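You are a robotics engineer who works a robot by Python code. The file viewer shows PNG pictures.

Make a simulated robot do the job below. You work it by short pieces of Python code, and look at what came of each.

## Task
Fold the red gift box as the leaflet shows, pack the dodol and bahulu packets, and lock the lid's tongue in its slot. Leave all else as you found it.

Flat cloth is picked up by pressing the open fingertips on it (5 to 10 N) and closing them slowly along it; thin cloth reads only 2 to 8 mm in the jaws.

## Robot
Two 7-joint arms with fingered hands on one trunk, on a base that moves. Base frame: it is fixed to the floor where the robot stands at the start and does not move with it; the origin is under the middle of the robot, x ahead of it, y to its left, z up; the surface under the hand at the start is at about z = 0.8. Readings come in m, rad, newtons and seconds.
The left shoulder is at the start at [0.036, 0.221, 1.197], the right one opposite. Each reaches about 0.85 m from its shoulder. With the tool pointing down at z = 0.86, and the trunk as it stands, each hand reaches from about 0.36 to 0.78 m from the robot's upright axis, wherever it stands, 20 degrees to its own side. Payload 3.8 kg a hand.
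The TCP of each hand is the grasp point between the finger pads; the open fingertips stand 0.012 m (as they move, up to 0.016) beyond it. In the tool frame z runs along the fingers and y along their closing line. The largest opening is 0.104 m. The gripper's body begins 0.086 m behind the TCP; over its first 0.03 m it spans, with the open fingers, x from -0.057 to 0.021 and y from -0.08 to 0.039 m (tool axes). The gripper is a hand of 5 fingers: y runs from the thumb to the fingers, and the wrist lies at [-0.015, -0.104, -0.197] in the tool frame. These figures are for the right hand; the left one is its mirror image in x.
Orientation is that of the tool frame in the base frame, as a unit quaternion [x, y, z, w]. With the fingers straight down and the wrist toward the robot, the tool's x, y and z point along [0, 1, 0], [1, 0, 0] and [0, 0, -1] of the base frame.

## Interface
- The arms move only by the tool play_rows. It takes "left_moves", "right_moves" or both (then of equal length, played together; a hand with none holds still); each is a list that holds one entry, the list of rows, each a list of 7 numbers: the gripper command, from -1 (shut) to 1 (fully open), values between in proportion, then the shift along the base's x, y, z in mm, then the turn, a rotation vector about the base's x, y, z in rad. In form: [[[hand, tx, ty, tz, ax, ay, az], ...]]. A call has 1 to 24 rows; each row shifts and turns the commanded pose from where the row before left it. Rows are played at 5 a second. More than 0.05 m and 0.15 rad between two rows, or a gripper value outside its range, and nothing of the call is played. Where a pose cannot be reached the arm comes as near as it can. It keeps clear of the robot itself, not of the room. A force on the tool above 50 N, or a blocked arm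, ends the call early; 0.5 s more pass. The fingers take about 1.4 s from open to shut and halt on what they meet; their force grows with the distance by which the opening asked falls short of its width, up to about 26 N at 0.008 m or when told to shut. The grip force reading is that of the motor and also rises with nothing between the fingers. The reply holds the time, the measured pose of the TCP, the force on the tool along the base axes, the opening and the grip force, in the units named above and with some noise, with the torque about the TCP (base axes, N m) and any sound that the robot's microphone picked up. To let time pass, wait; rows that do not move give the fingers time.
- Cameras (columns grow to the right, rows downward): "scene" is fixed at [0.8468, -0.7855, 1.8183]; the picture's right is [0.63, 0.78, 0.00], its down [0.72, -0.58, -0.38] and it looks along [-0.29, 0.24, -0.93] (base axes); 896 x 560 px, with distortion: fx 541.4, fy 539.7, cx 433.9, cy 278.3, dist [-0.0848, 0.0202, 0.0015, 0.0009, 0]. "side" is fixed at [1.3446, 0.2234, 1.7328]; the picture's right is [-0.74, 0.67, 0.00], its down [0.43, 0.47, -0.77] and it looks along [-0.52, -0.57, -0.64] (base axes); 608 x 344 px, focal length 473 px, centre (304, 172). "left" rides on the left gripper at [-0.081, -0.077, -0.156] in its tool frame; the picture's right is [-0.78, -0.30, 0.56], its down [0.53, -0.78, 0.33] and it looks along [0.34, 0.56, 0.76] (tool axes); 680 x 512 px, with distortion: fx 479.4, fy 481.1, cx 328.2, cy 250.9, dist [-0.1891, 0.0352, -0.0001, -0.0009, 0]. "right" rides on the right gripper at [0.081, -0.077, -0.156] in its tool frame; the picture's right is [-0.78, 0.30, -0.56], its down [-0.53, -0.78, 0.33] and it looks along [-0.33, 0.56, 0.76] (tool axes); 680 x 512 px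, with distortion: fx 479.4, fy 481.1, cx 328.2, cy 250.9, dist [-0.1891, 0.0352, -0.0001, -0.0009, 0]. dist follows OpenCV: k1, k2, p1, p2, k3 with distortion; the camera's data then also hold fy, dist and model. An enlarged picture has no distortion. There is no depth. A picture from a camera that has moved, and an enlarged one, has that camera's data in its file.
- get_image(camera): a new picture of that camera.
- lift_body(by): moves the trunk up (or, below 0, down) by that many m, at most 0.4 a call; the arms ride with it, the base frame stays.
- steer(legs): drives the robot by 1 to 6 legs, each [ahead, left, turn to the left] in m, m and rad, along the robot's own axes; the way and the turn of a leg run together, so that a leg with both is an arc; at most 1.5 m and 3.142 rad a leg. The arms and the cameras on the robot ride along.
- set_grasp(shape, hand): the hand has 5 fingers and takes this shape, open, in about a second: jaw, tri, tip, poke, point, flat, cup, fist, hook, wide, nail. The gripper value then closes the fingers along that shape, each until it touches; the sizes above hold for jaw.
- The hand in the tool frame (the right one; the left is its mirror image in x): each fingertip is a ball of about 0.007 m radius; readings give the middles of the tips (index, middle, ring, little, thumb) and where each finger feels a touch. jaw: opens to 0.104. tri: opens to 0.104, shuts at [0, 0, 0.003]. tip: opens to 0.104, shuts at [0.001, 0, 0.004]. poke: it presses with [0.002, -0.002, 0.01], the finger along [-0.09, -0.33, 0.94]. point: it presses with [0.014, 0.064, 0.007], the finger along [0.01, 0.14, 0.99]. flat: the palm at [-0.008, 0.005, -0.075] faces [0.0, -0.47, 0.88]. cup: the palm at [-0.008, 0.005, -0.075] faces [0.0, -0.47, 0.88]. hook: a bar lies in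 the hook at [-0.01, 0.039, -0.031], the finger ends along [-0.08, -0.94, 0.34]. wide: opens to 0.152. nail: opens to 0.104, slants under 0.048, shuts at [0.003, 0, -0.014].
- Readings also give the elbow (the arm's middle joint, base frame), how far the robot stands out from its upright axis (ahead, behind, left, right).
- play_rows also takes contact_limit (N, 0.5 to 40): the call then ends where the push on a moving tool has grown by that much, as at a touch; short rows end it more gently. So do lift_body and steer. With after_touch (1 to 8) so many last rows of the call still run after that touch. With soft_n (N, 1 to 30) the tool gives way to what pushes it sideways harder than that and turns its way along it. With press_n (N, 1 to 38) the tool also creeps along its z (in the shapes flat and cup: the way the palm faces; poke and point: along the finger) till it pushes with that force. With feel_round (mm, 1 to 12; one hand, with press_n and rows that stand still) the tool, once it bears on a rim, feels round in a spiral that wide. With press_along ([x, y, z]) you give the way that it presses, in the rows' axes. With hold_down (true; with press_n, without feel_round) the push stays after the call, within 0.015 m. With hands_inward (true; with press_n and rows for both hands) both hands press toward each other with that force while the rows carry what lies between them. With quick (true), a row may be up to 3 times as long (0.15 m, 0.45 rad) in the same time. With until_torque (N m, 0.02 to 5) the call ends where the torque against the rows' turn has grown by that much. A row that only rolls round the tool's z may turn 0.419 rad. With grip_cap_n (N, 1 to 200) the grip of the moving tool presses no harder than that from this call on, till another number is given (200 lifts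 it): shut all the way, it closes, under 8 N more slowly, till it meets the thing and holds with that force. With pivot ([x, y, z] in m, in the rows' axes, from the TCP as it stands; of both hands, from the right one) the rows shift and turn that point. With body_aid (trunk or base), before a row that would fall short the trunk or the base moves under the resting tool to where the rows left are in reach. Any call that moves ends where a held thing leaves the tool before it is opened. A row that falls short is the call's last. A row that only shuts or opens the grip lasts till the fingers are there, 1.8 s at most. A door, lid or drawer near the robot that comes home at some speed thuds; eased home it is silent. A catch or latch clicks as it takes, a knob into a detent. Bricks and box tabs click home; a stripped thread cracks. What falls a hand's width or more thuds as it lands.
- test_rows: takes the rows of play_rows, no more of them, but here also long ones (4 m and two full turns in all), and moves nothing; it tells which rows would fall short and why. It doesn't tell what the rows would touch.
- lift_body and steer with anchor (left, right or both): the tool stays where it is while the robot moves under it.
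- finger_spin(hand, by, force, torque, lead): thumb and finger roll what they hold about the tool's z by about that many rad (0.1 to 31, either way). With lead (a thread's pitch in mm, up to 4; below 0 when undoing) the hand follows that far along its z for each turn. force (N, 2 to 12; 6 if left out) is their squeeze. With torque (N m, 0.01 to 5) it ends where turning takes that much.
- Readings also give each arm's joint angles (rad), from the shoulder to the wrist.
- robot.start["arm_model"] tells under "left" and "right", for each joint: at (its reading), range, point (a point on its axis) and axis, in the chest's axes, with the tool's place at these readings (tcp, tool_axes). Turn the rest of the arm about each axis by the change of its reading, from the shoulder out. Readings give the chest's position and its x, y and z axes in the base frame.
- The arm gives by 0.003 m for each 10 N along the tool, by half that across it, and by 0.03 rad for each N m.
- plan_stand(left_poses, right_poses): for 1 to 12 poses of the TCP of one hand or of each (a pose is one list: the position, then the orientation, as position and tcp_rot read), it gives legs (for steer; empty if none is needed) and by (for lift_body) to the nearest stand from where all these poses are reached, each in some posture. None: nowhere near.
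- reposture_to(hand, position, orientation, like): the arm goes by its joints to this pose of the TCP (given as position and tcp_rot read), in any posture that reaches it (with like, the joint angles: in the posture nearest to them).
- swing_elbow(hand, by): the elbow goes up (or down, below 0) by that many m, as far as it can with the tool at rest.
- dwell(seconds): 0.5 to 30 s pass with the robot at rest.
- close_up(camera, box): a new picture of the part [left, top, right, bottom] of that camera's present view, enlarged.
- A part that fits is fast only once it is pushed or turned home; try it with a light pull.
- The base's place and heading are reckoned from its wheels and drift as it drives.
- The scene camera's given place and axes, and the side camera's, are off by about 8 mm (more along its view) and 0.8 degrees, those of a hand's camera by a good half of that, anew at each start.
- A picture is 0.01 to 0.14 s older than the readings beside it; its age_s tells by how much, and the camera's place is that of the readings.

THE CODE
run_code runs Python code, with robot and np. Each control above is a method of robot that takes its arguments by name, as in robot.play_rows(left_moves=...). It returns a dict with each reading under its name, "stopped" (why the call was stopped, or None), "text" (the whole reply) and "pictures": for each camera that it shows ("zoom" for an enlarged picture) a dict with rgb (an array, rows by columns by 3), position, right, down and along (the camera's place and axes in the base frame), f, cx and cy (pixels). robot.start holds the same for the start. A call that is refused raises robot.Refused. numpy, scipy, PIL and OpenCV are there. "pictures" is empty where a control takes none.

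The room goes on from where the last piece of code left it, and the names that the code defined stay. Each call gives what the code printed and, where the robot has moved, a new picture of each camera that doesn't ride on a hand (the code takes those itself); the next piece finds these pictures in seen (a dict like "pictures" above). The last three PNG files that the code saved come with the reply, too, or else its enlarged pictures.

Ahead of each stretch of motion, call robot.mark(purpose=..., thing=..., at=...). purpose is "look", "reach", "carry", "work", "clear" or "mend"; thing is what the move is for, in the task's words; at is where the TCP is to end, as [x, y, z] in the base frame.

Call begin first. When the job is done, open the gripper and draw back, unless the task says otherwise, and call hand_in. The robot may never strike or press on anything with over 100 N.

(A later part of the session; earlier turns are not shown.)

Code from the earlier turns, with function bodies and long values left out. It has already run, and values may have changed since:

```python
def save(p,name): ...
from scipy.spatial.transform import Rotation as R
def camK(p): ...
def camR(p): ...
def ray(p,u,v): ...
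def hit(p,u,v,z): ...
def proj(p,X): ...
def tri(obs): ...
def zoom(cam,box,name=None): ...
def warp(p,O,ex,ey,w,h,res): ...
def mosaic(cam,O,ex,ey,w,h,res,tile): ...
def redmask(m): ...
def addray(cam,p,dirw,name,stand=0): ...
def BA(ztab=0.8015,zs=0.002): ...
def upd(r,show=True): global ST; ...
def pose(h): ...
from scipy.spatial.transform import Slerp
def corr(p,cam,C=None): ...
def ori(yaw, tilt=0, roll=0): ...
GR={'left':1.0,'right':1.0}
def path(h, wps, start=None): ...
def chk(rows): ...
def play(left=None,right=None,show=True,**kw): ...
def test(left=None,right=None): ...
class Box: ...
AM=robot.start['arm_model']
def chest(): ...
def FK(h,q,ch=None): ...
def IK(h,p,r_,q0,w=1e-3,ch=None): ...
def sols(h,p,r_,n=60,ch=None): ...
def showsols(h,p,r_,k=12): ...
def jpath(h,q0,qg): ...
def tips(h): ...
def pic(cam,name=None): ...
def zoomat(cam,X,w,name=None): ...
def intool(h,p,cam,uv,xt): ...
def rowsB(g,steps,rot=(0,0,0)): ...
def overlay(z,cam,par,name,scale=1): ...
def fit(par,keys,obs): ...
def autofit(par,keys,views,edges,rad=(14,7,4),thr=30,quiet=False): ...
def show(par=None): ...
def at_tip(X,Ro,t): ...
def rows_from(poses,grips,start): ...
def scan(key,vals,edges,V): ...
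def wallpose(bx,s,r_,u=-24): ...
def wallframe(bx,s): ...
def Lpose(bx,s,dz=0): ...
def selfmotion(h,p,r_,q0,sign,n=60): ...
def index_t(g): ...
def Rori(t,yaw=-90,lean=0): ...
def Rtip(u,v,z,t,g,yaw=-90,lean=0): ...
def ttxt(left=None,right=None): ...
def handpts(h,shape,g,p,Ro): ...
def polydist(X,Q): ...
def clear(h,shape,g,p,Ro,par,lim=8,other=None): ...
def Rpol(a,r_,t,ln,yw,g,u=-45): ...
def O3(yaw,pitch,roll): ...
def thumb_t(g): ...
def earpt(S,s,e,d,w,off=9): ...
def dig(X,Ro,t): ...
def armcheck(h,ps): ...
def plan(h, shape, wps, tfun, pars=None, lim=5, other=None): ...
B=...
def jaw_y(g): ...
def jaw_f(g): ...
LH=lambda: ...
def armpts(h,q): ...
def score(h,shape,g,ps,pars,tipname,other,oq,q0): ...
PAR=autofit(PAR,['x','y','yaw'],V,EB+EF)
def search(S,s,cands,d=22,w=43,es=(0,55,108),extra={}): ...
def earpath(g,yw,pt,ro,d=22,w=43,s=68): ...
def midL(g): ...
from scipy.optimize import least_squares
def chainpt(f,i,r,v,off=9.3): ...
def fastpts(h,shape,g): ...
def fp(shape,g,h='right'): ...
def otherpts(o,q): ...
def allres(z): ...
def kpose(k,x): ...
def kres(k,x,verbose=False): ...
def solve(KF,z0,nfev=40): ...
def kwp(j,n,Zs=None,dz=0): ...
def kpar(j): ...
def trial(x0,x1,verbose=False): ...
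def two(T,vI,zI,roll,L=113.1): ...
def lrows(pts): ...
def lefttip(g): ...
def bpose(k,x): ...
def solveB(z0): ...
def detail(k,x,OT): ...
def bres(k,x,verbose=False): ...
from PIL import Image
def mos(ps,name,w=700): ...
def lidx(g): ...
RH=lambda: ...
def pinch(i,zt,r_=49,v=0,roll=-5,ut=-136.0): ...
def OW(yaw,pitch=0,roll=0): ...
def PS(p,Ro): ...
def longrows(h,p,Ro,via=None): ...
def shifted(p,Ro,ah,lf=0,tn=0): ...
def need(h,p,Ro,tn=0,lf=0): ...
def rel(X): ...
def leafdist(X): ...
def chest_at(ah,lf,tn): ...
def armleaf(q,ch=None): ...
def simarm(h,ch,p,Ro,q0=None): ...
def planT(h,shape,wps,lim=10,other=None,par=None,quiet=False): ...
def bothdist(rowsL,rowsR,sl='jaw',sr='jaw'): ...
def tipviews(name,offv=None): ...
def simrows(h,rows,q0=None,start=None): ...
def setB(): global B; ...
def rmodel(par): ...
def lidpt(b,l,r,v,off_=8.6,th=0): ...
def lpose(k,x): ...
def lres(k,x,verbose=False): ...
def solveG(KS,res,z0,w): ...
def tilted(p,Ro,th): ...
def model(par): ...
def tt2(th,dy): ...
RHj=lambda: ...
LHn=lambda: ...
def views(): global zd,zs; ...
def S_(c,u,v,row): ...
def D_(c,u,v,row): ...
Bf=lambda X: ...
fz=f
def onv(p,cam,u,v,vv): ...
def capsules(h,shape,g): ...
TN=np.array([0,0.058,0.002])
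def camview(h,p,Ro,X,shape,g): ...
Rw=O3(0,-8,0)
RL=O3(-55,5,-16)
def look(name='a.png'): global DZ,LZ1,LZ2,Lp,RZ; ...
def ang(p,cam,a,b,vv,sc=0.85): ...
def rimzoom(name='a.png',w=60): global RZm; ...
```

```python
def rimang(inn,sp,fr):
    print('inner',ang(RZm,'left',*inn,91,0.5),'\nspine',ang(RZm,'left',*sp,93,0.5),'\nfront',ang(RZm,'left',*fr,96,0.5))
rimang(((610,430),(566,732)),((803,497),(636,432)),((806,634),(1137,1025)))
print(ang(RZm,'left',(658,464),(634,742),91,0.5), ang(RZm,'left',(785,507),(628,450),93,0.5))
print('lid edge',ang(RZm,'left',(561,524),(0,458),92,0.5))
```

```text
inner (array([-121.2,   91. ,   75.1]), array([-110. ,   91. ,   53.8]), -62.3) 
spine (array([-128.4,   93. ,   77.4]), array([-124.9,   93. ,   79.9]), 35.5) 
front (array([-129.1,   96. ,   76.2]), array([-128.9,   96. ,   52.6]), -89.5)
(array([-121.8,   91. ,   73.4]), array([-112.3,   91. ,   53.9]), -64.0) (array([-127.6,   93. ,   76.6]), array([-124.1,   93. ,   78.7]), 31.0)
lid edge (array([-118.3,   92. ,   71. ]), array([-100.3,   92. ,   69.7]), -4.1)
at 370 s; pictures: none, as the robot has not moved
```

```python
r=play(left=rowsB(1,[(-0.4,0,0)]*5+[(0,0,0)]*3),press_n=12,press_along=[0,0,-1])
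print(np.array([B.inv(t) for t in tips('right')]).round(1)); print(np.array([B.inv(t) for t in tips('left')]).round(1)[0])
look('b.png'); rimzoom(w=80)
```

```text
t 372.1 stopped None
  left [0.524, -0.2364, 0.8703] F [-0.1, -0.3, 10.3] T [-0.61, -0.31, -0.02] gap 0.0963 gf 0.1 q [-0.162, 0.531, -0.059, 2.334, 1.075, -1.365, -0.335] elb [0.2727, 0.0795, 0.9468]
  right [0.5804, -0.367, 0.8605] F [2.8, -0.1, 2.2] T [-0.05, -0.05, 0.01] gap 0.1284 gf 18.0 q [1.206, 0.552, -1.539, 2.066, 0.614, -1.506, 1.466] elb [0.3844, -0.6809, 1.0845]
  > left_mean force: [-0.6, 0.42, 10.98]
  > left_touch: [[0.0016, 0.061, 0.0065], -, -, -, -]
  > right_mean force: [2.3, -0.53, 1.87]
  > right_touch: [[0.0067, 0.0652, -0.0145], [-0.0113, 0.0662, -0.003], [-0.029, 0.0666, -0.0074], -, [0.0004, -0.0662, -0.0093]]
  > left joints allow a turn about the tool's z of: [3.316, -1.571]
[[   8.9   -5.5   54.8]
 [   7.7  -22.    52.9]
 [   8.7  -37.9   55.2]
 [   4.3  -54.2   74.4]
 [-132.9  -12.2   74.1]]
[-106.2   59.7   73.5]
at 372 s; pictures: scene, side, b.png, a.png
```

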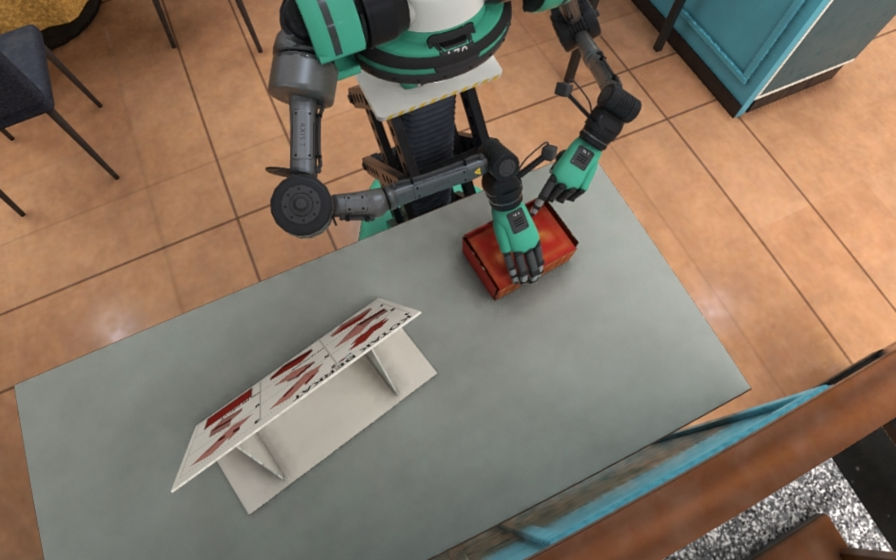

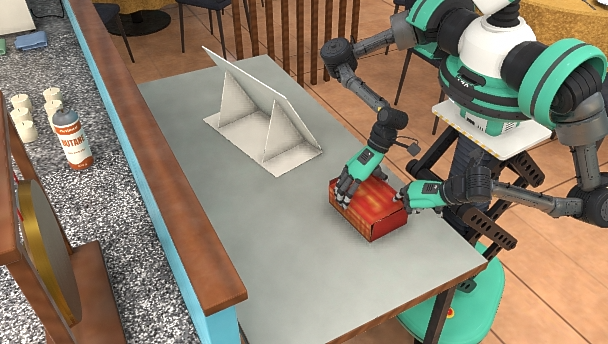

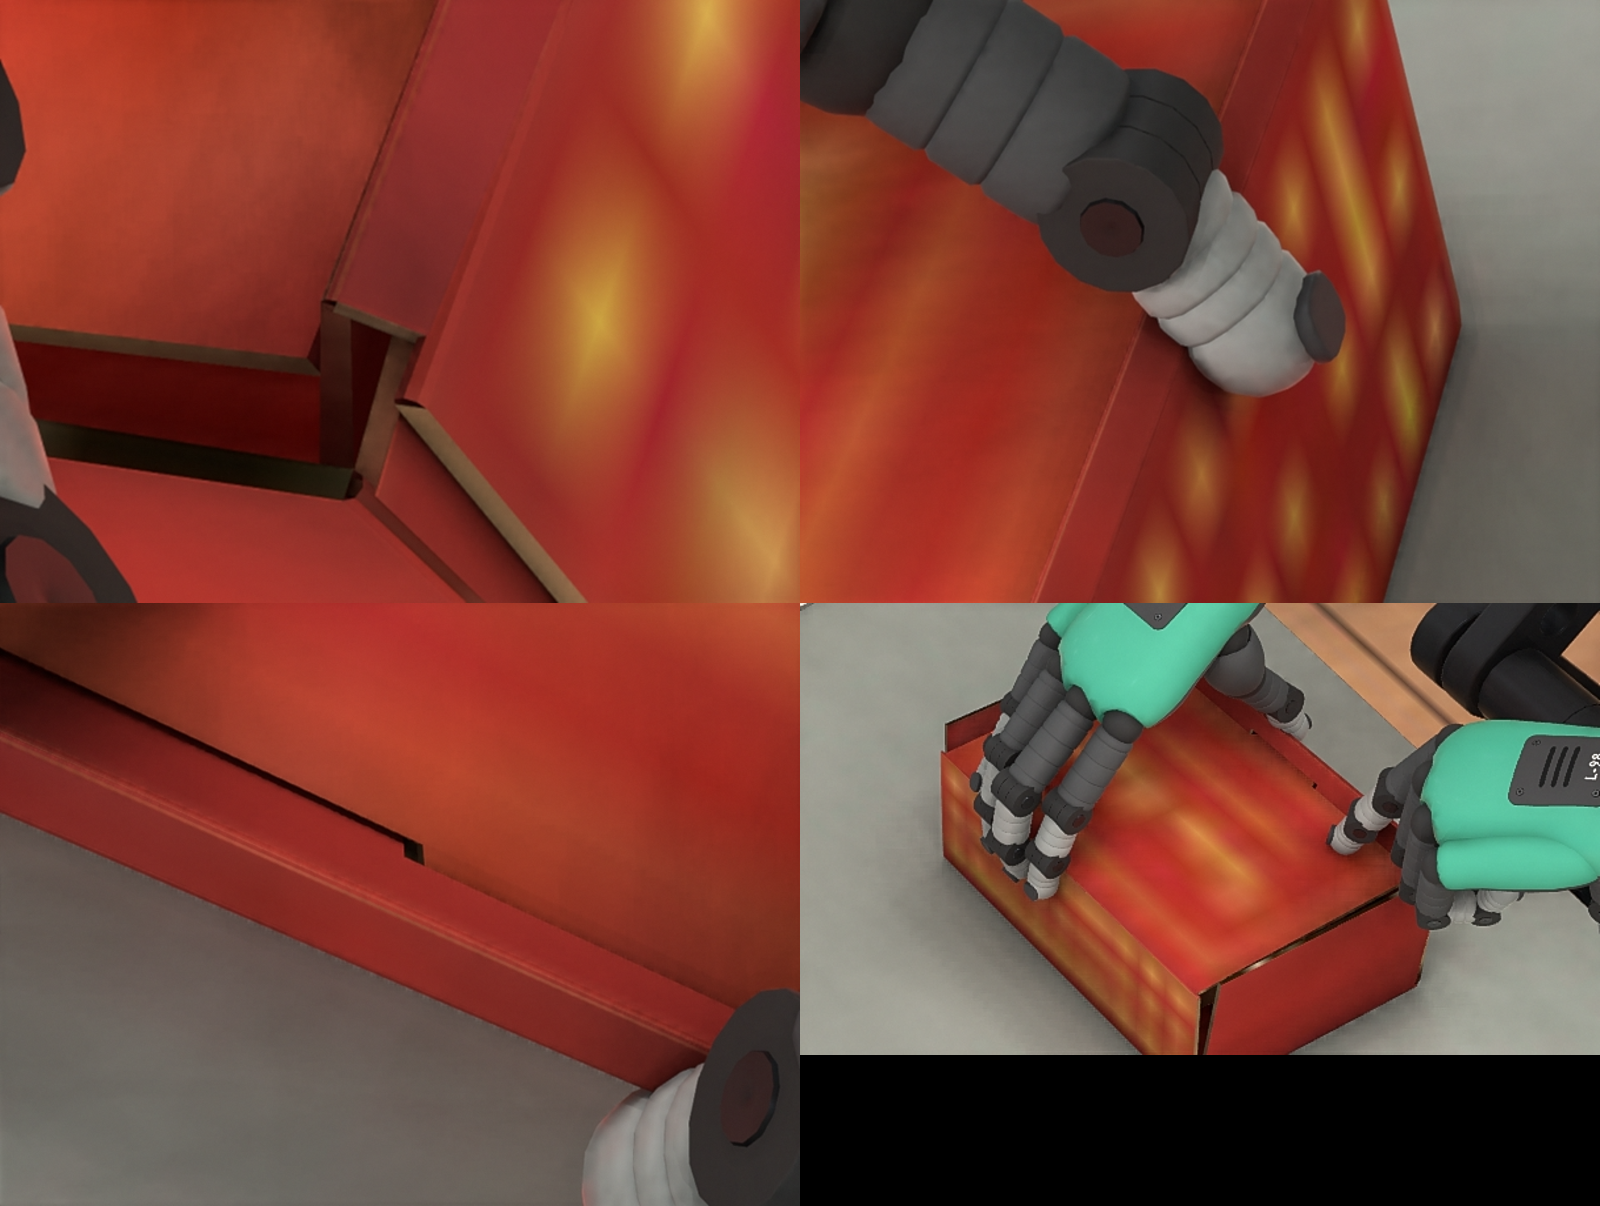

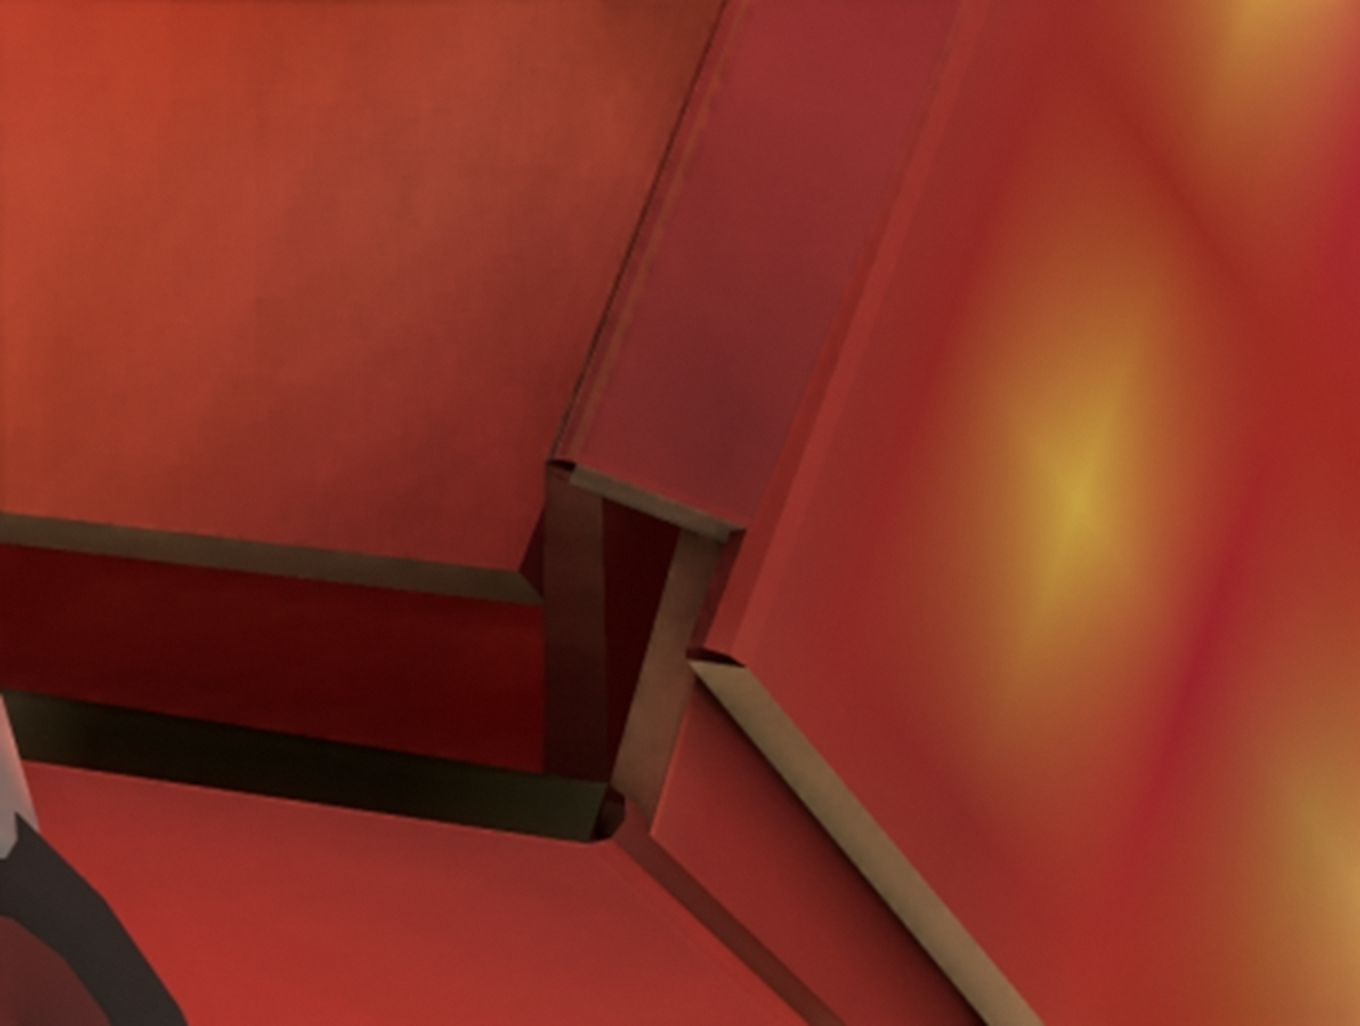

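```python
rimang(((547,462),(544,772)),((745,530),(574,463)),((749,667),(1046,1025)))
print(ang(RZm,'left',(602,500),(609,778),91,0.5), ang(RZm,'left',(727,543),(570,482),93,0.5))
print('lid edge',ang(RZm,'left',(520,571),(0,514),92,0.5))
print('side top',ang(RZm,'left',(590,842),(25,760),100,0.5))
c=zoomat('scene',B(-115,-88,65),60); d=zoomat('side',B(-115,-88,65),50); e=zoomat('side',B(-5,88,50),60); f=zoomat('scene',B(-60,-88,50),110)
mos([c,d,e,f],'b.png',w=800)
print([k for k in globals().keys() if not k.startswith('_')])
```

```text
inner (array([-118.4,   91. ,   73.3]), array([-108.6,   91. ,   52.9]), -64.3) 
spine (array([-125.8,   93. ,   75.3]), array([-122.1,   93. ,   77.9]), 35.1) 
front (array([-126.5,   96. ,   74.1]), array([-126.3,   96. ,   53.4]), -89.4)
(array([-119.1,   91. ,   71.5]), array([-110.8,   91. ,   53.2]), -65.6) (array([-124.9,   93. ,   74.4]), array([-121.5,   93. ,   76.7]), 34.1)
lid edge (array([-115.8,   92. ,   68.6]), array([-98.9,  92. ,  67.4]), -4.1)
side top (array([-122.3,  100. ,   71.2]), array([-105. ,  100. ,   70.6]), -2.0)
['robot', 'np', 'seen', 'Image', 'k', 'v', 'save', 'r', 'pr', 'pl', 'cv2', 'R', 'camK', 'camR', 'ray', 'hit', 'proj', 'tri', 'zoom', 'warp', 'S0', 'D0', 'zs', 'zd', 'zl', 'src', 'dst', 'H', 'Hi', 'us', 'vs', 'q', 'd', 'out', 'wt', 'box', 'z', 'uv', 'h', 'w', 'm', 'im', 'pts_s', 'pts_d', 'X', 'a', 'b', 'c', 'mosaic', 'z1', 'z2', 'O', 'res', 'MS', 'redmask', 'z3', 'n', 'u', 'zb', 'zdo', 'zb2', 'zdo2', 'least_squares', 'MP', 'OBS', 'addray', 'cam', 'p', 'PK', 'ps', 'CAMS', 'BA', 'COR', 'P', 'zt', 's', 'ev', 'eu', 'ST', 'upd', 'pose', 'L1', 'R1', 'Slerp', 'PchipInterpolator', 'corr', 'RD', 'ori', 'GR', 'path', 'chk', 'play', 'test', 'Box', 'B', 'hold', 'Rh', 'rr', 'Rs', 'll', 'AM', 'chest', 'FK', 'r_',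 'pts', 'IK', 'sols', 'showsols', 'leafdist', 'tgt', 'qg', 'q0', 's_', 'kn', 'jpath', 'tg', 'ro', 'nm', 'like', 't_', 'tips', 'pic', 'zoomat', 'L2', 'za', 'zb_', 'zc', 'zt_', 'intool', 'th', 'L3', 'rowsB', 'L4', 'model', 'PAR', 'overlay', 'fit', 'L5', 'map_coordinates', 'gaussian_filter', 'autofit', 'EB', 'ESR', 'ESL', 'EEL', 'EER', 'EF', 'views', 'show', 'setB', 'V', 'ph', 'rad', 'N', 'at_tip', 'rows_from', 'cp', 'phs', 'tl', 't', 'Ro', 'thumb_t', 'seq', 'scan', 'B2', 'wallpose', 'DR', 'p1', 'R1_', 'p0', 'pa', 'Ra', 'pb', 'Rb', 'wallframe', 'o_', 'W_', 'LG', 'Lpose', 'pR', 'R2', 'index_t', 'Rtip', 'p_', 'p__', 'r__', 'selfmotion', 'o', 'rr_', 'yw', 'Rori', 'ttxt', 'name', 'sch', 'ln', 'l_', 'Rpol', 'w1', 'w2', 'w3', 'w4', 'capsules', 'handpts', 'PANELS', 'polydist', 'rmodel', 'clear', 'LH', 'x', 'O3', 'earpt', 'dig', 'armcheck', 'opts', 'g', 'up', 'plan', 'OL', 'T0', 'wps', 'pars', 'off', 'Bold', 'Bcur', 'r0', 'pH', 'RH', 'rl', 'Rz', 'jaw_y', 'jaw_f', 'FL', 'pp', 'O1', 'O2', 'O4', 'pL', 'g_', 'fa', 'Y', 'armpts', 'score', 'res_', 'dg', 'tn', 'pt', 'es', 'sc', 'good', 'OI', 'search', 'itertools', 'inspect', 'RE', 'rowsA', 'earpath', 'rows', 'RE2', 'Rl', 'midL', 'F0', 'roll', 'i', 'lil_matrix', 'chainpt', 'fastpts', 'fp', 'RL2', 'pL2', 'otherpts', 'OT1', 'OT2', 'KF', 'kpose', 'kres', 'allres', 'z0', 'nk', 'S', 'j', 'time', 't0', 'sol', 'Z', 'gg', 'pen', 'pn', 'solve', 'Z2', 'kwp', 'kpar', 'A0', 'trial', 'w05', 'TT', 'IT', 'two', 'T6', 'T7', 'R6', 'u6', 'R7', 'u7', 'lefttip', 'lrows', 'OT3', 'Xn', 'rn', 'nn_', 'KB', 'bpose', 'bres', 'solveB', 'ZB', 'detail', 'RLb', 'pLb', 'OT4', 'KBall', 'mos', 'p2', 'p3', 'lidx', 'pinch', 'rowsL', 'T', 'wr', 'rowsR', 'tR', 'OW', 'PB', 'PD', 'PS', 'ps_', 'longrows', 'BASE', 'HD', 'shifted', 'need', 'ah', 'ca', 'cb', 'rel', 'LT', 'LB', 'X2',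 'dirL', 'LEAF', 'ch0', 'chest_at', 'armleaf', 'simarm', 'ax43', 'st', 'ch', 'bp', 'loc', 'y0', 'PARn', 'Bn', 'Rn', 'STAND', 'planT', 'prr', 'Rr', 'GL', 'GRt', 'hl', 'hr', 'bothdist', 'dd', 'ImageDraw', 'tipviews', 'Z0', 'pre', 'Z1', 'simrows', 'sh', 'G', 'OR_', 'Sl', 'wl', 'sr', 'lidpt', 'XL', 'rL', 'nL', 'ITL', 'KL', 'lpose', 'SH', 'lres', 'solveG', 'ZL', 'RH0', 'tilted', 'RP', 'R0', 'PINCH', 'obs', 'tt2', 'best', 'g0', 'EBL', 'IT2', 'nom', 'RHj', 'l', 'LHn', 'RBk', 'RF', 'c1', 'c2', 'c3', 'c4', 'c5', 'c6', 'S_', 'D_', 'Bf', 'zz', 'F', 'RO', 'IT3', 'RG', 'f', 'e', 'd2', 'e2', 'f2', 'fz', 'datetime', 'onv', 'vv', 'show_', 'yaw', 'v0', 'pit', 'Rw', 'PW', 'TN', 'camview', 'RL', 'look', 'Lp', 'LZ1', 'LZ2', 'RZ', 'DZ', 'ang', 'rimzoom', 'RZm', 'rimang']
at 372 s; pictures: b.png
```

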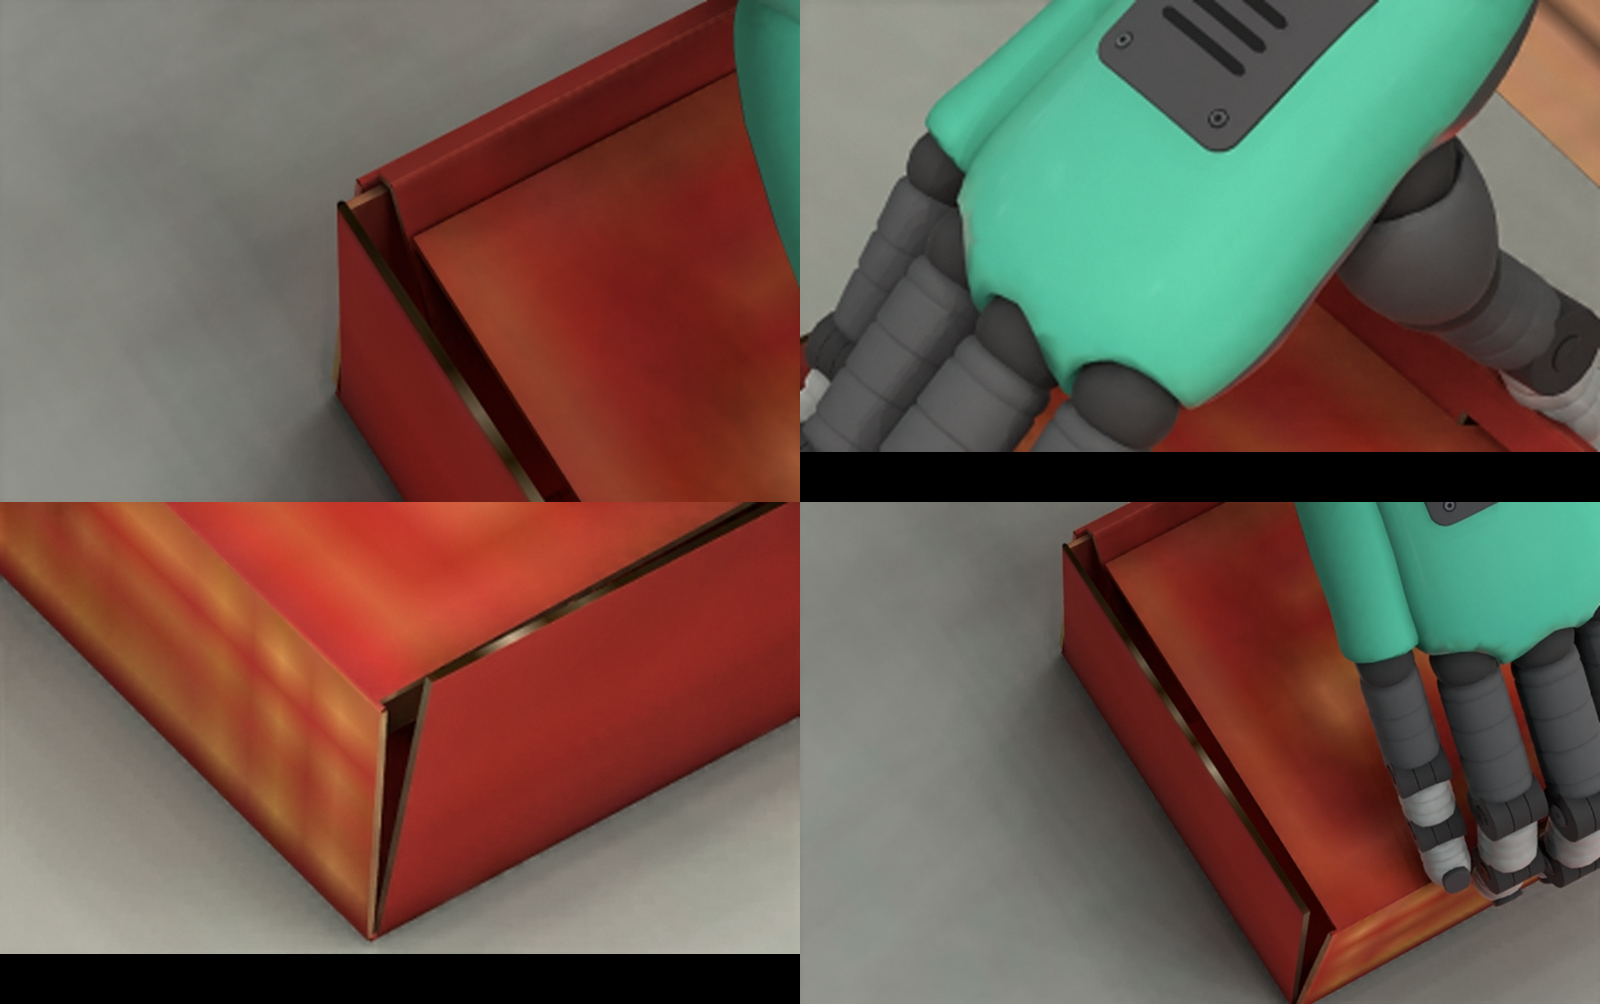

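```python
def linedir(obs):
    ns=[]
    for p,cam,a,b,sc in obs:
        q=corr(p,cam);n=np.cross(ray(q,a[0]*sc,a[1]*sc),ray(q,b[0]*sc,b[1]*sc));ns.append(n/np.linalg.norm(n))
    d=np.linalg.svd(np.array(ns))[2][-1];o=B(0,0,0);d=B.inv(o+d*0.001);return (d*np.sign(d[0])).round(3)
print('spine',linedir([(fz,'left',(537,530),(400,406),0.5),(RZm,'left',(745,530),(574,463),0.5)]))
c=zoomat('scene',B(-122,-90,75),30); im=Image.fromarray(c['rgb']);print(im.size); im.resize((1344,840),Image.BICUBIC).save('a.png'); cz=c
print(B.inv(np.array(cz['position'])))
rz=zoom('right',[0,300,200,450]); save(rz,'b.png')
```

```text
spine [0.79  0.022 0.612]
(896, 563)
[ 269.24864378 -379.85174554 1016.8       ]
at 372 s; pictures: a.png, b.png
```

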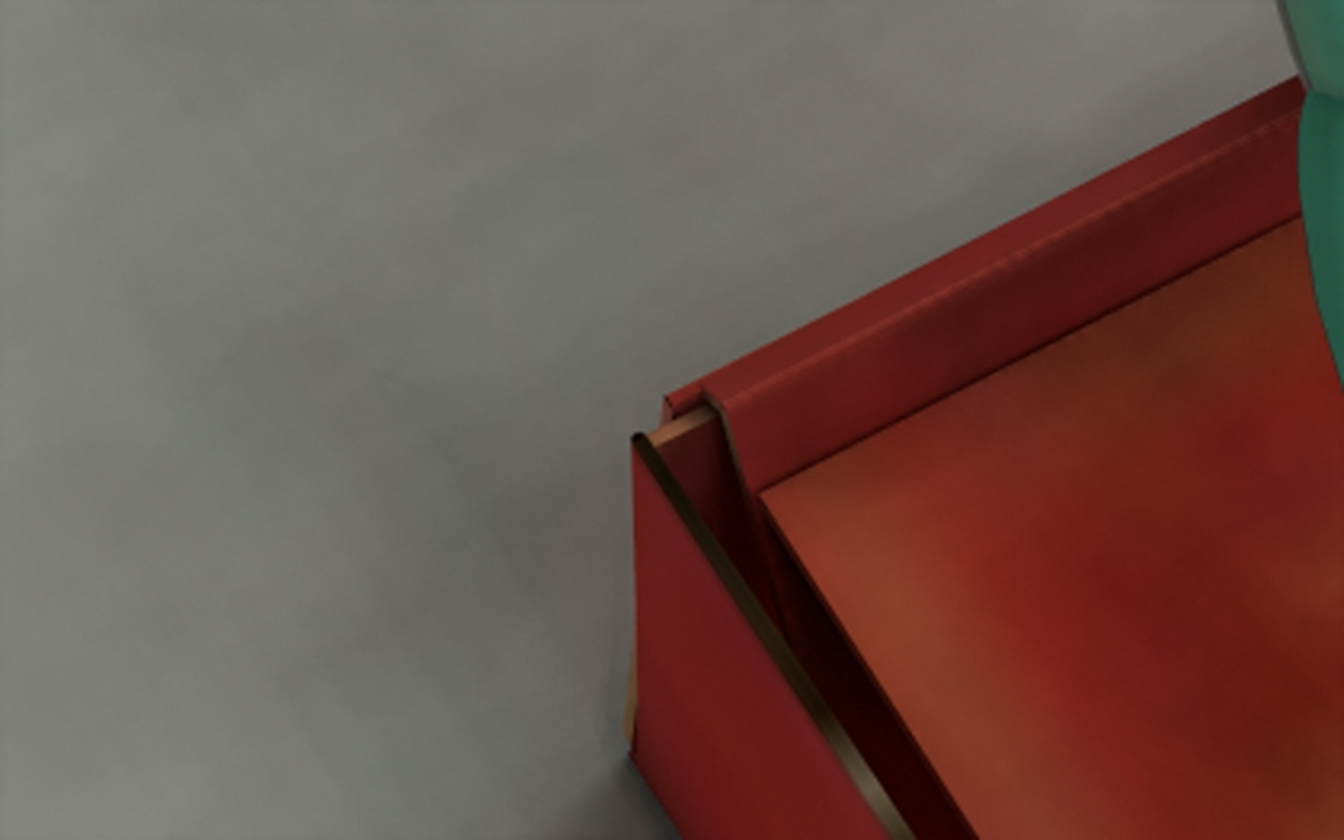

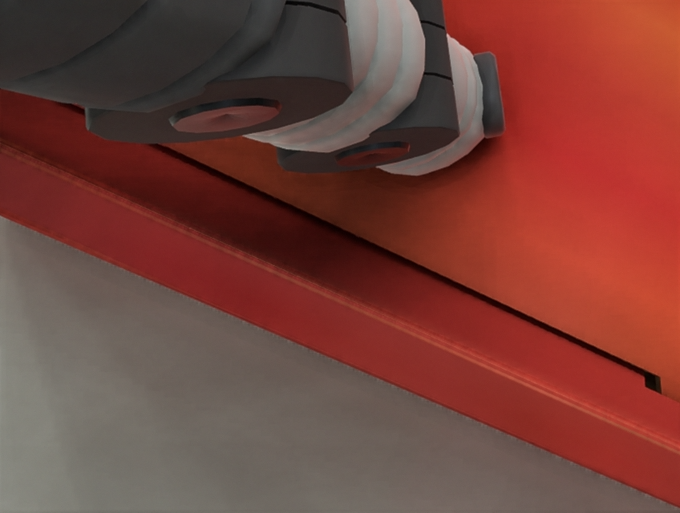

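```python
def camfor(p,Ro,X,w):
    c=p+Ro.apply([-0.081,-0.077,-0.156]);pn,rn_=pose('left');cur=Lp
    T=Ro*rn_.inv();q=dict(cur);q['position']=p+T.apply(np.array(cur['position'])-pn)
    for k in('right','down','along'): q[k]=T.apply(cur[k])
    z=dict(LZ1)
    for k in('position','right','down','along'): z[k]=q[k]
    return z
V2=camfor(np.array([0.5268,-0.2375,0.8794]),RL,None,90)
P0={'front in':((450,647),(429,406)),'front out':((521,680),(459,405)),'side out':((236,780),(341,498)),'side in':((258,725),(350,470)),'spine lo':((537,530),(455,336)),'spine hi':((400,406),(371,305)),'lid top':((25,379),(262,331)),'lid bot':((24,420),(275,346)),'inner top':((365,394),(358,303))}
X0=None
for k,(a,b) in P0.items():
    X,e=tri([(fz,a[0]/2,a[1]/2),(V2,b[0]*0.85,b[1]*0.85)]);X=B.inv(X)
    if X0 is None: X0=X;print(X.round(1))
    print(k,(X-X0).round(1),np.round(np.array(e)*1000,2))
print(np.degrees(np.arccos(ray(fz,200,300)@ray(V2,340,340))))
```

```text
[-130.   101.5   90.5]
front in [0. 0. 0.] [3.21 3.21]
front out [-1.5 -0.1  0.1] [3.31 3.31]
side out [2.4 5.1 0.5] [3.22 3.22]
side in [2.6 3.6 0.2] [3.22 3.22]
spine lo [-0.6 -3.1  0.7] [3.31 3.31]
spine hi [ 2.5 -3.   3.1] [3.31 3.31]
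lid top [11.  -3.2 -2.7] [3.55 3.55]
lid bot [11.  -3.1 -4.1] [3.6 3.6]
inner top [ 3.3 -3.   2.8] [3.34 3.34]
20.428048172602377
at 372 s; pictures: none, as the robot has not moved
```

```python
def digits(h,shape,g):
    C=capsules(h,shape,g);d={n:a for n,a,b,r_ in C if n in('idx0','thb0')};return d['idx0']/1000,d['thb0']/1000
def twopose(h,shape,Xi,Xt,lean):
    # pose that puts index and thumb tips at box points Xi, Xt; lean: roll about the closing line
    Xi=np.array(Xi,float);Xt=np.array(Xt,float);L=np.linalg.norm(Xi-Xt)/1000
    gs=np.linspace(-1,1,81);ds=[np.linalg.norm(np.subtract(*digits(h,shape,g))) for g in gs];g=float(np.interp(L,ds,gs))
    ti,tt=digits(h,shape,g);D=B(*Xi)-B(*Xt);D/=np.linalg.norm(D)
    f=lambda x:O3(x[0],x[1],lean).apply((ti-tt)/np.linalg.norm(ti-tt))-D
    d=Xi-Xt;s=least_squares(f,[np.degrees(np.arctan2(d[1],d[0])),np.degrees(np.arcsin(d[2]/np.linalg.norm(d)))]).x
    Ro=O3(s[0],s[1],lean);return at_tip(B(*Xt),Ro,tt),Ro,round(g,3),(round(s[0],1),round(s[1],1),lean)
print(AM['left']['range'],AM['right']['range'])
POPEN=dict(PAR,b=45,l=77);PHALF=dict(PAR,b=72,l=78)
for Xt,Xi in [((-124,-55,88),(-95,-109,65)),((-124,-65,88),(-92,-109,66)),((-134,-50,81),(-100,-100.5,60)),((-134,-62,81),(-98,-100.5,60))]:
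  for lean in (-10,0,10):
    p,Ro,g,o=twopose('right','wide',Xi,Xt,lean)
    print(Xt,o,g,B.inv(p).round(0),'|',clear('right','wide',g,p,Ro,PHALF,6),'|',armcheck('right',[(p,Ro)]))
```

```text
[[-1.15192, 2.96706], [-0.40143, 2.56563], [-2.56563, 2.56563], [0.03491, 2.51327], [-2.86234, 2.86234], [-2.00713, 2.00713], [-3.00197, 3.00197]] [[-1.15192, 2.96706], [-0.40143, 2.56563], [-2.56563, 2.56563], [0.03491, 2.51327], [-2.86234, 2.86234], [-2.00713, 2.00713], [-3.00197, 3.00197]]
(-124, -55, 88) (np.float64(-67.1), np.float64(-18.9), -10) -0.335 [-111.  -84.   80.] | idx0-sideR:6 thb0-front:3 thb0-inner:1 | ([(0.01, np.float64(0.0))], array([ 1.2 ,  0.57, -1.4 ,  2.02,  1.1 , -2.  ,  2.41]))
(-124, -55, 88) (np.float64(-67.4), np.float64(-19.8), 0) -0.335 [-112.  -85.   79.] | idx0-sideR:6 thb0-front:3 thb0-inner:1 | ([(0.01, np.float64(0.0))], array([ 1.02,  0.63, -1.26,  2.15,  0.9 , -2.  ,  2.46]))
(-124, -55, 88) (np.float64(-67.5), np.float64(-20.7), 10) -0.335 [-112.  -85.   79.] | idx0-sideR:6 thb0-front:3 thb0-inner:1 | ([(0.07, np.float64(0.0))], array([ 0.92,  0.7 , -1.22,  2.27,  0.74, -1.93,  2.54]))
(-124, -65, 88) (np.float64(-60.0), np.float64(-20.1), -10) -0.426 [-109.  -90.   80.] | idx0-sideR:6 thb0-earR:4 thb0-front:3 thb0-inner:1 | ([(0.0, np.float64(0.0))], array([ 1.13,  0.59, -1.33,  2.04,  1.03, -2.01,  2.24]))
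(-124, -65, 88) (np.float64(-60.3), np.float64(-21.2), 0) -0.426 [-110.  -90.   80.] | idx0-sideR:6 thb0-earR:4 thb0-front:3 thb0-inner:1 | ([(0.05, np.float64(0.0))], array([ 1.  ,  0.67, -1.23,  2.17,  0.88, -1.95,  2.3 ]))
(-124, -65, 88) (np.float64(-60.4), np.float64(-22.2), 10) -0.426 [-110.  -90.   79.] | idx0-sideR:6 thb0-earR:4 thb0-front:3 thb0-inner:1 | ([(0.18, np.float64(0.0))], array([ 0.95,  0.77, -1.23,  2.29,  0.78, -1.83,  2.41]))
(-134, -50, 81) (np.float64(-61.5), np.float64(-17.3), -10) -0.35 [-118.  -78.   74.] | idx0-sideR:-3 idx1-sideR:-1 thb0-earR:6 thb0-front:0 idx0-inner:6 thb0-inner:3 | ([(0.01, np.float64(0.0))], array([ 1.2 ,  0.55, -1.44,  2.03,  1.05, -2.  ,  2.36]))
(-134, -50, 81) (np.float64(-61.7), np.float64(-18.2), 0) -0.35 [-119.  -78.   73.] | idx0-sideR:-3 idx1-sideR:1 mid0-sideR:5 thb0-earR:6 thb0-front:0 idx0-inner:6 thb0-inner:3 | ([(0.0, np.float64(0.0))], array([ 1.01,  0.61, -1.29,  2.17,  0.84, -2.  ,  2.39]))
(-134, -50, 81) (np.float64(-61.8), np.float64(-19.2), 10) -0.35 [-119.  -78.   73.] | idx0-sideR:-3 idx1-sideR:2 mid0-sideR:5 thb0-earR:6 thb0-front:0 idx0-inner:6 thb0-inner:3 | ([(0.09, np.float64(0.0))], array([ 0.93,  0.69, -1.27,  2.29,  0.7 , -1.91,  2.47]))
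(-134, -62, 81) (np.float64(-53.2), np.float64(-19.8), -10) -0.452 [-117.  -84.   74.] | idx0-sideR:-3 idx1-sideR:-1 thb0-earR:3 thb0-front:0 thb0-inner:3 | ([(0.0, np.float64(0.0))], array([ 1.1 ,  0.58, -1.33,  2.06,  0.96, -2.01,  2.14]))
(-134, -62, 81) (np.float64(-53.5), np.float64(-20.8), 0) -0.452 [-117.  -84.   73.] | idx0-sideR:-3 idx1-sideR:1 thb0-earR:3 thb0-front:0 thb0-inner:3 | ([(0.09, np.float64(0.0))], array([ 1.01,  0.68, -1.28,  2.19,  0.86, -1.91,  2.22]))
(-134, -62, 81) (np.float64(-53.5), np.float64(-21.9), 10) -0.452 [-118.  -84.   73.] | idx0-sideR:-3 idx1-sideR:3 thb0-earR:3 thb0-front:0 thb0-inner:3 | ([(0.21, np.float64(0.0))], array([ 0.96,  0.78, -1.28,  2.3 ,  0.76, -1.78,  2.32]))
at 372 s; pictures: none, as the robot has not moved
```

```python
for Xt,Xi,par in [((-86,102,55),(-90,-13,52),dict(POPEN,i=140,sL=90,sR=90)),((-86,102,50),(-115.5,-8,33),dict(POPEN,i=180,sL=90,sR=90)),((-105,102,50),(-115.5,-12,33),dict(POPEN,i=180,sL=90,sR=90)),((-105,102,55),(-90,-12,52),dict(POPEN,i=140,sL=90,sR=90))]:
  for lean in (-15,0,12,20):
    p,Ro,g,o=twopose('left','nail',Xi,Xt,lean)
    print(Xt,Xi,o,g,'wrist',B.inv(p+Ro.apply([0.015,-0.104,-0.197])).round(0),'|',clear('left','nail',g,p,Ro,par,6),'|',armcheck('left',[(p,Ro)]))
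```

```text
(-86, 102, 55) (-90, -13, 52) (np.float64(-91.9), np.float64(-1.0), -15) 0.949 wrist [-19. 143. 243.] | thb0-sideL:2 thb1-sideL:1 idx0-inner:0 palm-lid:-9 wrist-lid:3 | ([(0.36, np.float64(0.0))], array([ 0.51,  0.43, -0.55,  1.8 ,  1.25, -1.65, -0.69]))
(-86, 102, 55) (-90, -13, 52) (np.float64(-92.0), np.float64(-1.0), 0) 0.949 wrist [-70. 144. 254.] | thb0-sideL:2 thb1-sideL:2 idx0-inner:0 | ([(0.49, np.float64(0.0))], array([ 0.39,  0.5 , -0.54,  2.02,  1.08, -1.51, -0.75]))
(-86, 102, 55) (-90, -13, 52) (np.float64(-92.1), np.float64(-1.0), 12) 0.949 wrist [-111.  146.  253.] | thb0-sideL:2 thb1-sideL:2 idx0-inner:0 idx1-inner:5 | ([(0.35, np.float64(0.0))], array([ 0.29,  0.56, -0.54,  2.16,  0.93, -1.37, -0.8 ]))
(-86, 102, 55) (-90, -13, 52) (np.float64(-92.2), np.float64(-1.0), 20) 0.949 wrist [-138.  147.  247.] | thb0-sideL:2 thb1-sideL:2 idx0-inner:0 idx1-inner:3 | ([(0.27, np.float64(0.0))], array([ 0.2 ,  0.58, -0.53,  2.25,  0.81, -1.28, -0.85]))
(-86, 102, 50) (-115.5, -8, 33) (np.float64(-104.9), np.float64(-8.0), -15) 0.949 wrist [-17. 104. 242.] | thb0-sideL:-1 thb1-sideL:-5 idx0-front:3 idx1-front:3 idx2-front:6 idx0-inner:-1 idx1-inner:-0 idx2-inner:2 palm-lid:5 wrist-lid:1 | ([(0.26, np.float64(0.0))], array([ 0.61,  0.42, -0.7 ,  1.75,  1.22, -1.75, -0.78]))
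(-86, 102, 50) (-115.5, -8, 33) (np.float64(-105.0), np.float64(-8.0), 0) 0.949 wrist [-67. 116. 253.] | thb0-sideL:0 thb1-sideL:-3 idx0-front:0 idx1-front:-3 idx2-front:-4 idx0-inner:-3 idx1-inner:-7 idx2-inner:-8 | ([(0.39, np.float64(0.0))], array([ 0.49,  0.5 , -0.67,  1.98,  1.08, -1.61, -0.87]))
(-86, 102, 50) (-115.5, -8, 33) (np.float64(-105.1), np.float64(-8.0), 12) 0.949 wrist [-107.  127.  252.] | thb0-sideL:2 thb1-sideL:-2 idx0-front:-3 idx1-front:-8 idx2-front:-9 idx0-inner:-6 idx1-inner:-9 idx2-inner:-5 mid1-inner:5 mid2-inner:3 | ([(0.38, np.float64(0.0))], array([ 0.37,  0.56, -0.64,  2.13,  0.96, -1.48, -0.95]))
(-86, 102, 50) (-115.5, -8, 33) (np.float64(-105.2), np.float64(-8.0), 20) 0.949 wrist [-133.  134.  246.] | thb0-sideL:2 thb1-sideL:-1 idx0-front:-5 idx1-front:-9 idx2-front:-4 mid1-front:3 mid2-front:1 idx0-inner:-8 idx1-inner:-9 idx2-inner:-1 mid1-inner:-0 mid2-inner:-3 | ([(0.3, np.float64(0.0))], array([ 0.28,  0.6 , -0.62,  2.21,  0.86, -1.37, -1.02]))
(-105, 102, 50) (-115.5, -12, 33) (np.float64(-95.1), np.float64(-7.9), -15) 0.961 wrist [-38. 115. 242.] | thb0-sideL:-0 thb1-sideL:-5 idx0-front:3 idx1-front:4 idx2-front:6 idx0-inner:-1 idx1-inner:0 idx2-inner:2 | ([(0.31, np.float64(0.0))], array([ 0.52,  0.43, -0.64,  1.85,  1.16, -1.7 , -0.64]))
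(-105, 102, 50) (-115.5, -12, 33) (np.float64(-95.3), np.float64(-7.9), 0) 0.961 wrist [-88. 119. 253.] | thb0-sideL:0 thb1-sideL:-4 idx0-front:0 idx1-front:-3 idx2-front:-5 idx0-inner:-3 idx1-inner:-7 idx2-inner:-8 | ([(0.43, np.float64(0.0))], array([ 0.42,  0.5 , -0.64,  2.06,  0.99, -1.57, -0.71]))
(-105, 102, 50) (-115.5, -12, 33) (np.float64(-95.4), np.float64(-7.9), 12) 0.961 wrist [-130.  123.  252.] | thb0-sideL:1 thb1-sideL:-3 thb1-earL:5 idx0-front:-3 idx1-front:-9 idx2-front:-8 mid1-front:5 mid2-front:3 thb1-front:5 idx0-inner:-6 idx1-inner:-9 idx2-inner:-5 mid0-inner:5 mid1-inner:1 mid2-inner:-1 thb1-inner:3 | ([(0.31, np.float64(0.0))], array([ 0.31,  0.56, -0.64,  2.2 ,  0.83, -1.45, -0.77]))
(-105, 102, 50) (-115.5, -12, 33) (np.float64(-95.4), np.float64(-8.0), 20) 0.961 wrist [-157.  126.  246.] | thb0-sideL:1 thb1-sideL:-3 thb1-earL:1 idx0-front:-5 idx1-front:-9 idx2-front:-3 mid0-front:3 mid1-front:-1 mid2-front:-3 thb1-front:1 idx0-inner:-8 idx1-inner:-9 idx2-inner:0 mid0-inner:-0 mid1-inner:-4 mid2-inner:-6 thb1-inner:0 | ([(0.23, np.float64(0.0))], array([ 0.22,  0.59, -0.64,  2.28,  0.71, -1.36, -0.83]))
(-105, 102, 55) (-90, -12, 52) (np.float64(-82.4), np.float64(-1.0), -15) 0.947 wrist [-45. 153. 243.] | thb0-sideL:2 thb1-sideL:2 idx0-inner:0 thb0-inner:6 palm-lid:1 | ([(0.42, np.float64(0.0))], array([ 0.4 ,  0.45, -0.49,  1.92,  1.17, -1.59, -0.55]))
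(-105, 102, 55) (-90, -12, 52) (np.float64(-82.5), np.float64(-1.0), 0) 0.947 wrist [-96. 146. 254.] | thb0-sideL:2 thb1-sideL:2 idx0-inner:0 thb0-inner:6 | ([(0.4, np.float64(0.0))], array([ 0.31,  0.52, -0.52,  2.11,  0.97, -1.46, -0.58]))
(-105, 102, 55) (-90, -12, 52) (np.float64(-82.6), np.float64(-1.0), 12) 0.947 wrist [-137.  141.  253.] | thb0-sideL:2 thb1-sideL:1 idx0-inner:0 idx1-inner:5 thb0-inner:6 | ([(0.27, np.float64(0.0))], array([ 0.21,  0.55, -0.53,  2.25,  0.77, -1.35, -0.63]))
(-105, 102, 55) (-90, -12, 52) (np.float64(-82.7), np.float64(-1.0), 20) 0.947 wrist [-164.  138.  247.] | thb0-sideL:2 thb1-sideL:0 thb1-earL:5 thb1-front:5 idx0-inner:0 idx1-inner:3 thb0-inner:6 thb1-inner:4 | ([(0.2, np.float64(0.0))], array([ 0.13,  0.57, -0.55,  2.32,  0.62, -1.27, -0.66]))
at 372 s; pictures: none, as the robot has not moved
```

```python
PAR['i']=140
pP,RP_,gP,o=twopose('right','wide',(-95,-110,66),(-124,-60,88),14);print(o,gP,armcheck('right',[(pP,RP_)]),clear('right','wide',gP,pP,RP_,PAR,6))
pr,rr=pose('right')
mid=Slerp([0,1],R.concatenate([Rw,RP_]))
rowsR=planT('right','wide',[(pr+[0,0,0.004],Rw,0.95,2),(B(-66,-14,98),Rw,1,3),(B(-92,-52,122),mid(0.5),0.35,4),(pP+[0,0,0.022],RP_,gP,5),(pP+[0,0,0.007],RP_,gP,2)],lim=4)
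n=len(rowsR)
RLd=O3(-50,8,-20)
rowsL=planT('left','nail',[(at_tip(B(-105,60,78),RL,TN),RL,1,2),(at_tip(B(-100,62,90),RL,TN),RL,1,3),(at_tip(B(-50,58,92),RLd,TN),RLd,1,5),(at_tip(B(-13,52,82),RLd,TN),RLd,1,n-10)],lim=3)
print(bothdist(rowsL,rowsR,'nail','wide'))
```

```text
(np.float64(-65.9), np.float64(-21.4), 14) -0.383 ([(0.14, np.float64(0.0))], array([ 0.91,  0.75, -1.23,  2.32,  0.69, -1.87,  2.55])) thb0-earR:5 thb0-front:3 thb0-inner:1
 row 1 thb0-front:-2 thb0-inner:-1 idx0-back:-4 idx1-back:-3 lit0-back:3 mid0-back:-3 mid1-back:0 ring0-back:-4 ring1-back:-1 idx0-lid:-4 idx1-lid:-3 lit0-lid:3 mid0-lid:-1 mid1-lid:0 ring0-lid:-4 ring1-lid:-1
 row 2 ring0-back:3 ring0-lid:3
right (16, np.float64(15.6), np.float64(0.157)) every row is in reach
 row 1 idx0-inner:3 idx0-lid:-4
 row 2 idx0-lid:-1
left (16, np.float64(11.4), np.float64(0.024)) every row is in reach
[43, 42, 46, 55, 65, 73, 83, 94, 102, 111, 119, 128, 134, 137, 140, 142]
at 372 s; pictures: scene, side
```

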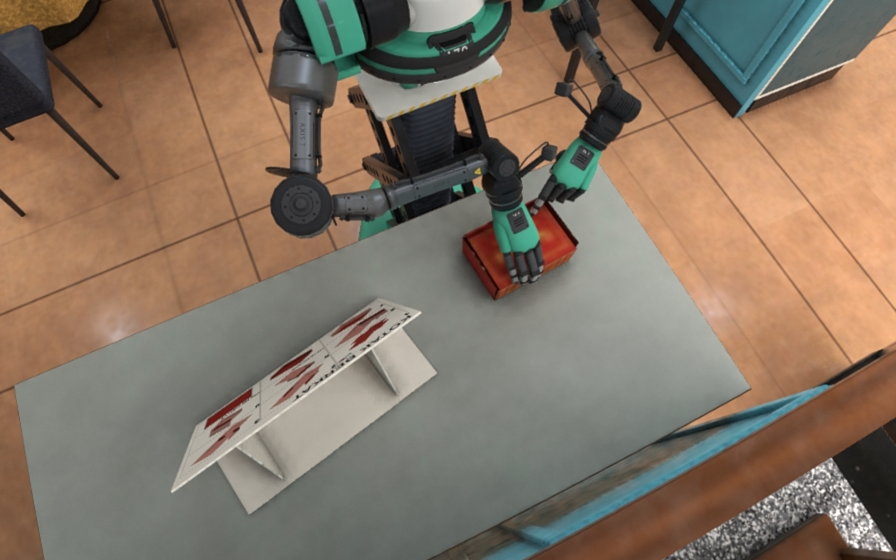

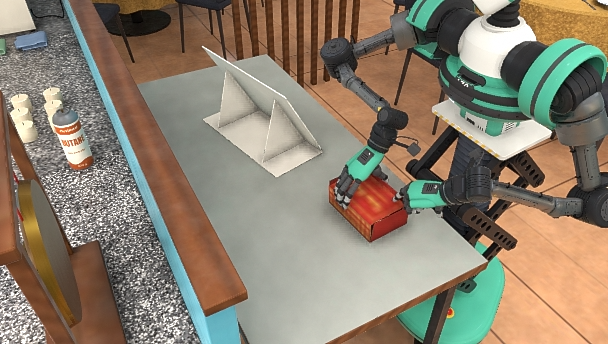

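```python
pr,rr=pose('right');GR['right']=1
rowsR=planT('right','wide',[(pr+[-0.001,0,0.001],rr,1,2),(B(-66,-14,98),Rw,1,3),(B(-92,-52,122),mid(0.5),0.35,5),(pP+[0,0,0.022],RP_,gP,5),(pP+[0,0,0.008],RP_,gP,2)],lim=3)
n=len(rowsR)
rowsL=planT('left','nail',[(at_tip(B(-105,60,73),RL,TN),RL,1,2),(at_tip(B(-100,62,90),RL,TN),RL,1,4),(at_tip(B(-50,58,92),RLd,TN),RLd,1,5),(at_tip(B(-13,52,81),RLd,TN),RLd,1,n-11)],lim=3)
print(simrows('right',rowsR))
robot.mark(purpose='mend',thing='lid (reopen it to seat the inner front panel)',at=[float(a) for a in at_tip(B(-13,52,72),RLd,TN)])
r=play(left=rowsL,right=rowsR)
print(np.array([B.inv(t) for t in tips('right')]).round(1)); print(np.array([B.inv(t) for t in tips('left')]).round(1)[0])
c=zoomat('scene',B(-70,0,60),190); d=zoomat('side',B(-70,0,70),150)
mos([c,d,pic('left'),pic('right')],'a.png',w=800)
```

```text
right (17, np.float64(16.5), np.float64(0.125)) every row is in reach
 row 1 idx0-inner:1 idx0-lid:-7
 row 2 idx0-inner:2 idx0-lid:-6
 row 3 idx0-lid:-3
 row 4 idx0-lid:3
left (17, np.float64(11.5), np.float64(0.024)) every row is in reach
([163, 163, 165, 168, 170, 173, 176, 180, 185, 189, 192, 195, 198, 199, 199, 198, 196], array([ 0.94,  0.76, -1.24,  2.33,  0.73, -1.87,  2.57]), array([ 0.314, -0.717,  1.052]))
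t 376.1 stopped None
  left [0.6115, -0.2623, 0.8708] F [0.3, 0.3, -0.2] T [0.02, 0.01, 0.04] gap 0.0974 gf 0.0 q [0.157, 0.463, -0.157, 2.018, 1.108, -1.384, -0.309] elb [0.3472, 0.045, 0.94]
  right [0.5181, -0.4344, 0.8862] F [-0.3, 0.4, 0.0] T [-0.02, -0.02, -0.01] gap 0.0457 gf 0.0 q [0.937, 0.761, -1.248, 2.33, 0.724, -1.869, 2.569] elb [0.3159, -0.7178, 1.0515]
  > left joints allow a turn about the tool's z of: [2.967, -1.571]
  > right joints allow a turn about the tool's z of: [0.524, -1.92]
[[ -96.3 -109.2   72.4]
 [-111.2 -115.    67.4]
 [-125.8 -123.    67.5]
 [-137.1 -140.9   72.3]
 [-123.8  -62.4   91.6]]
[-13.2  51.6  73.9]
at 377 s; pictures: scene, side, a.png
```

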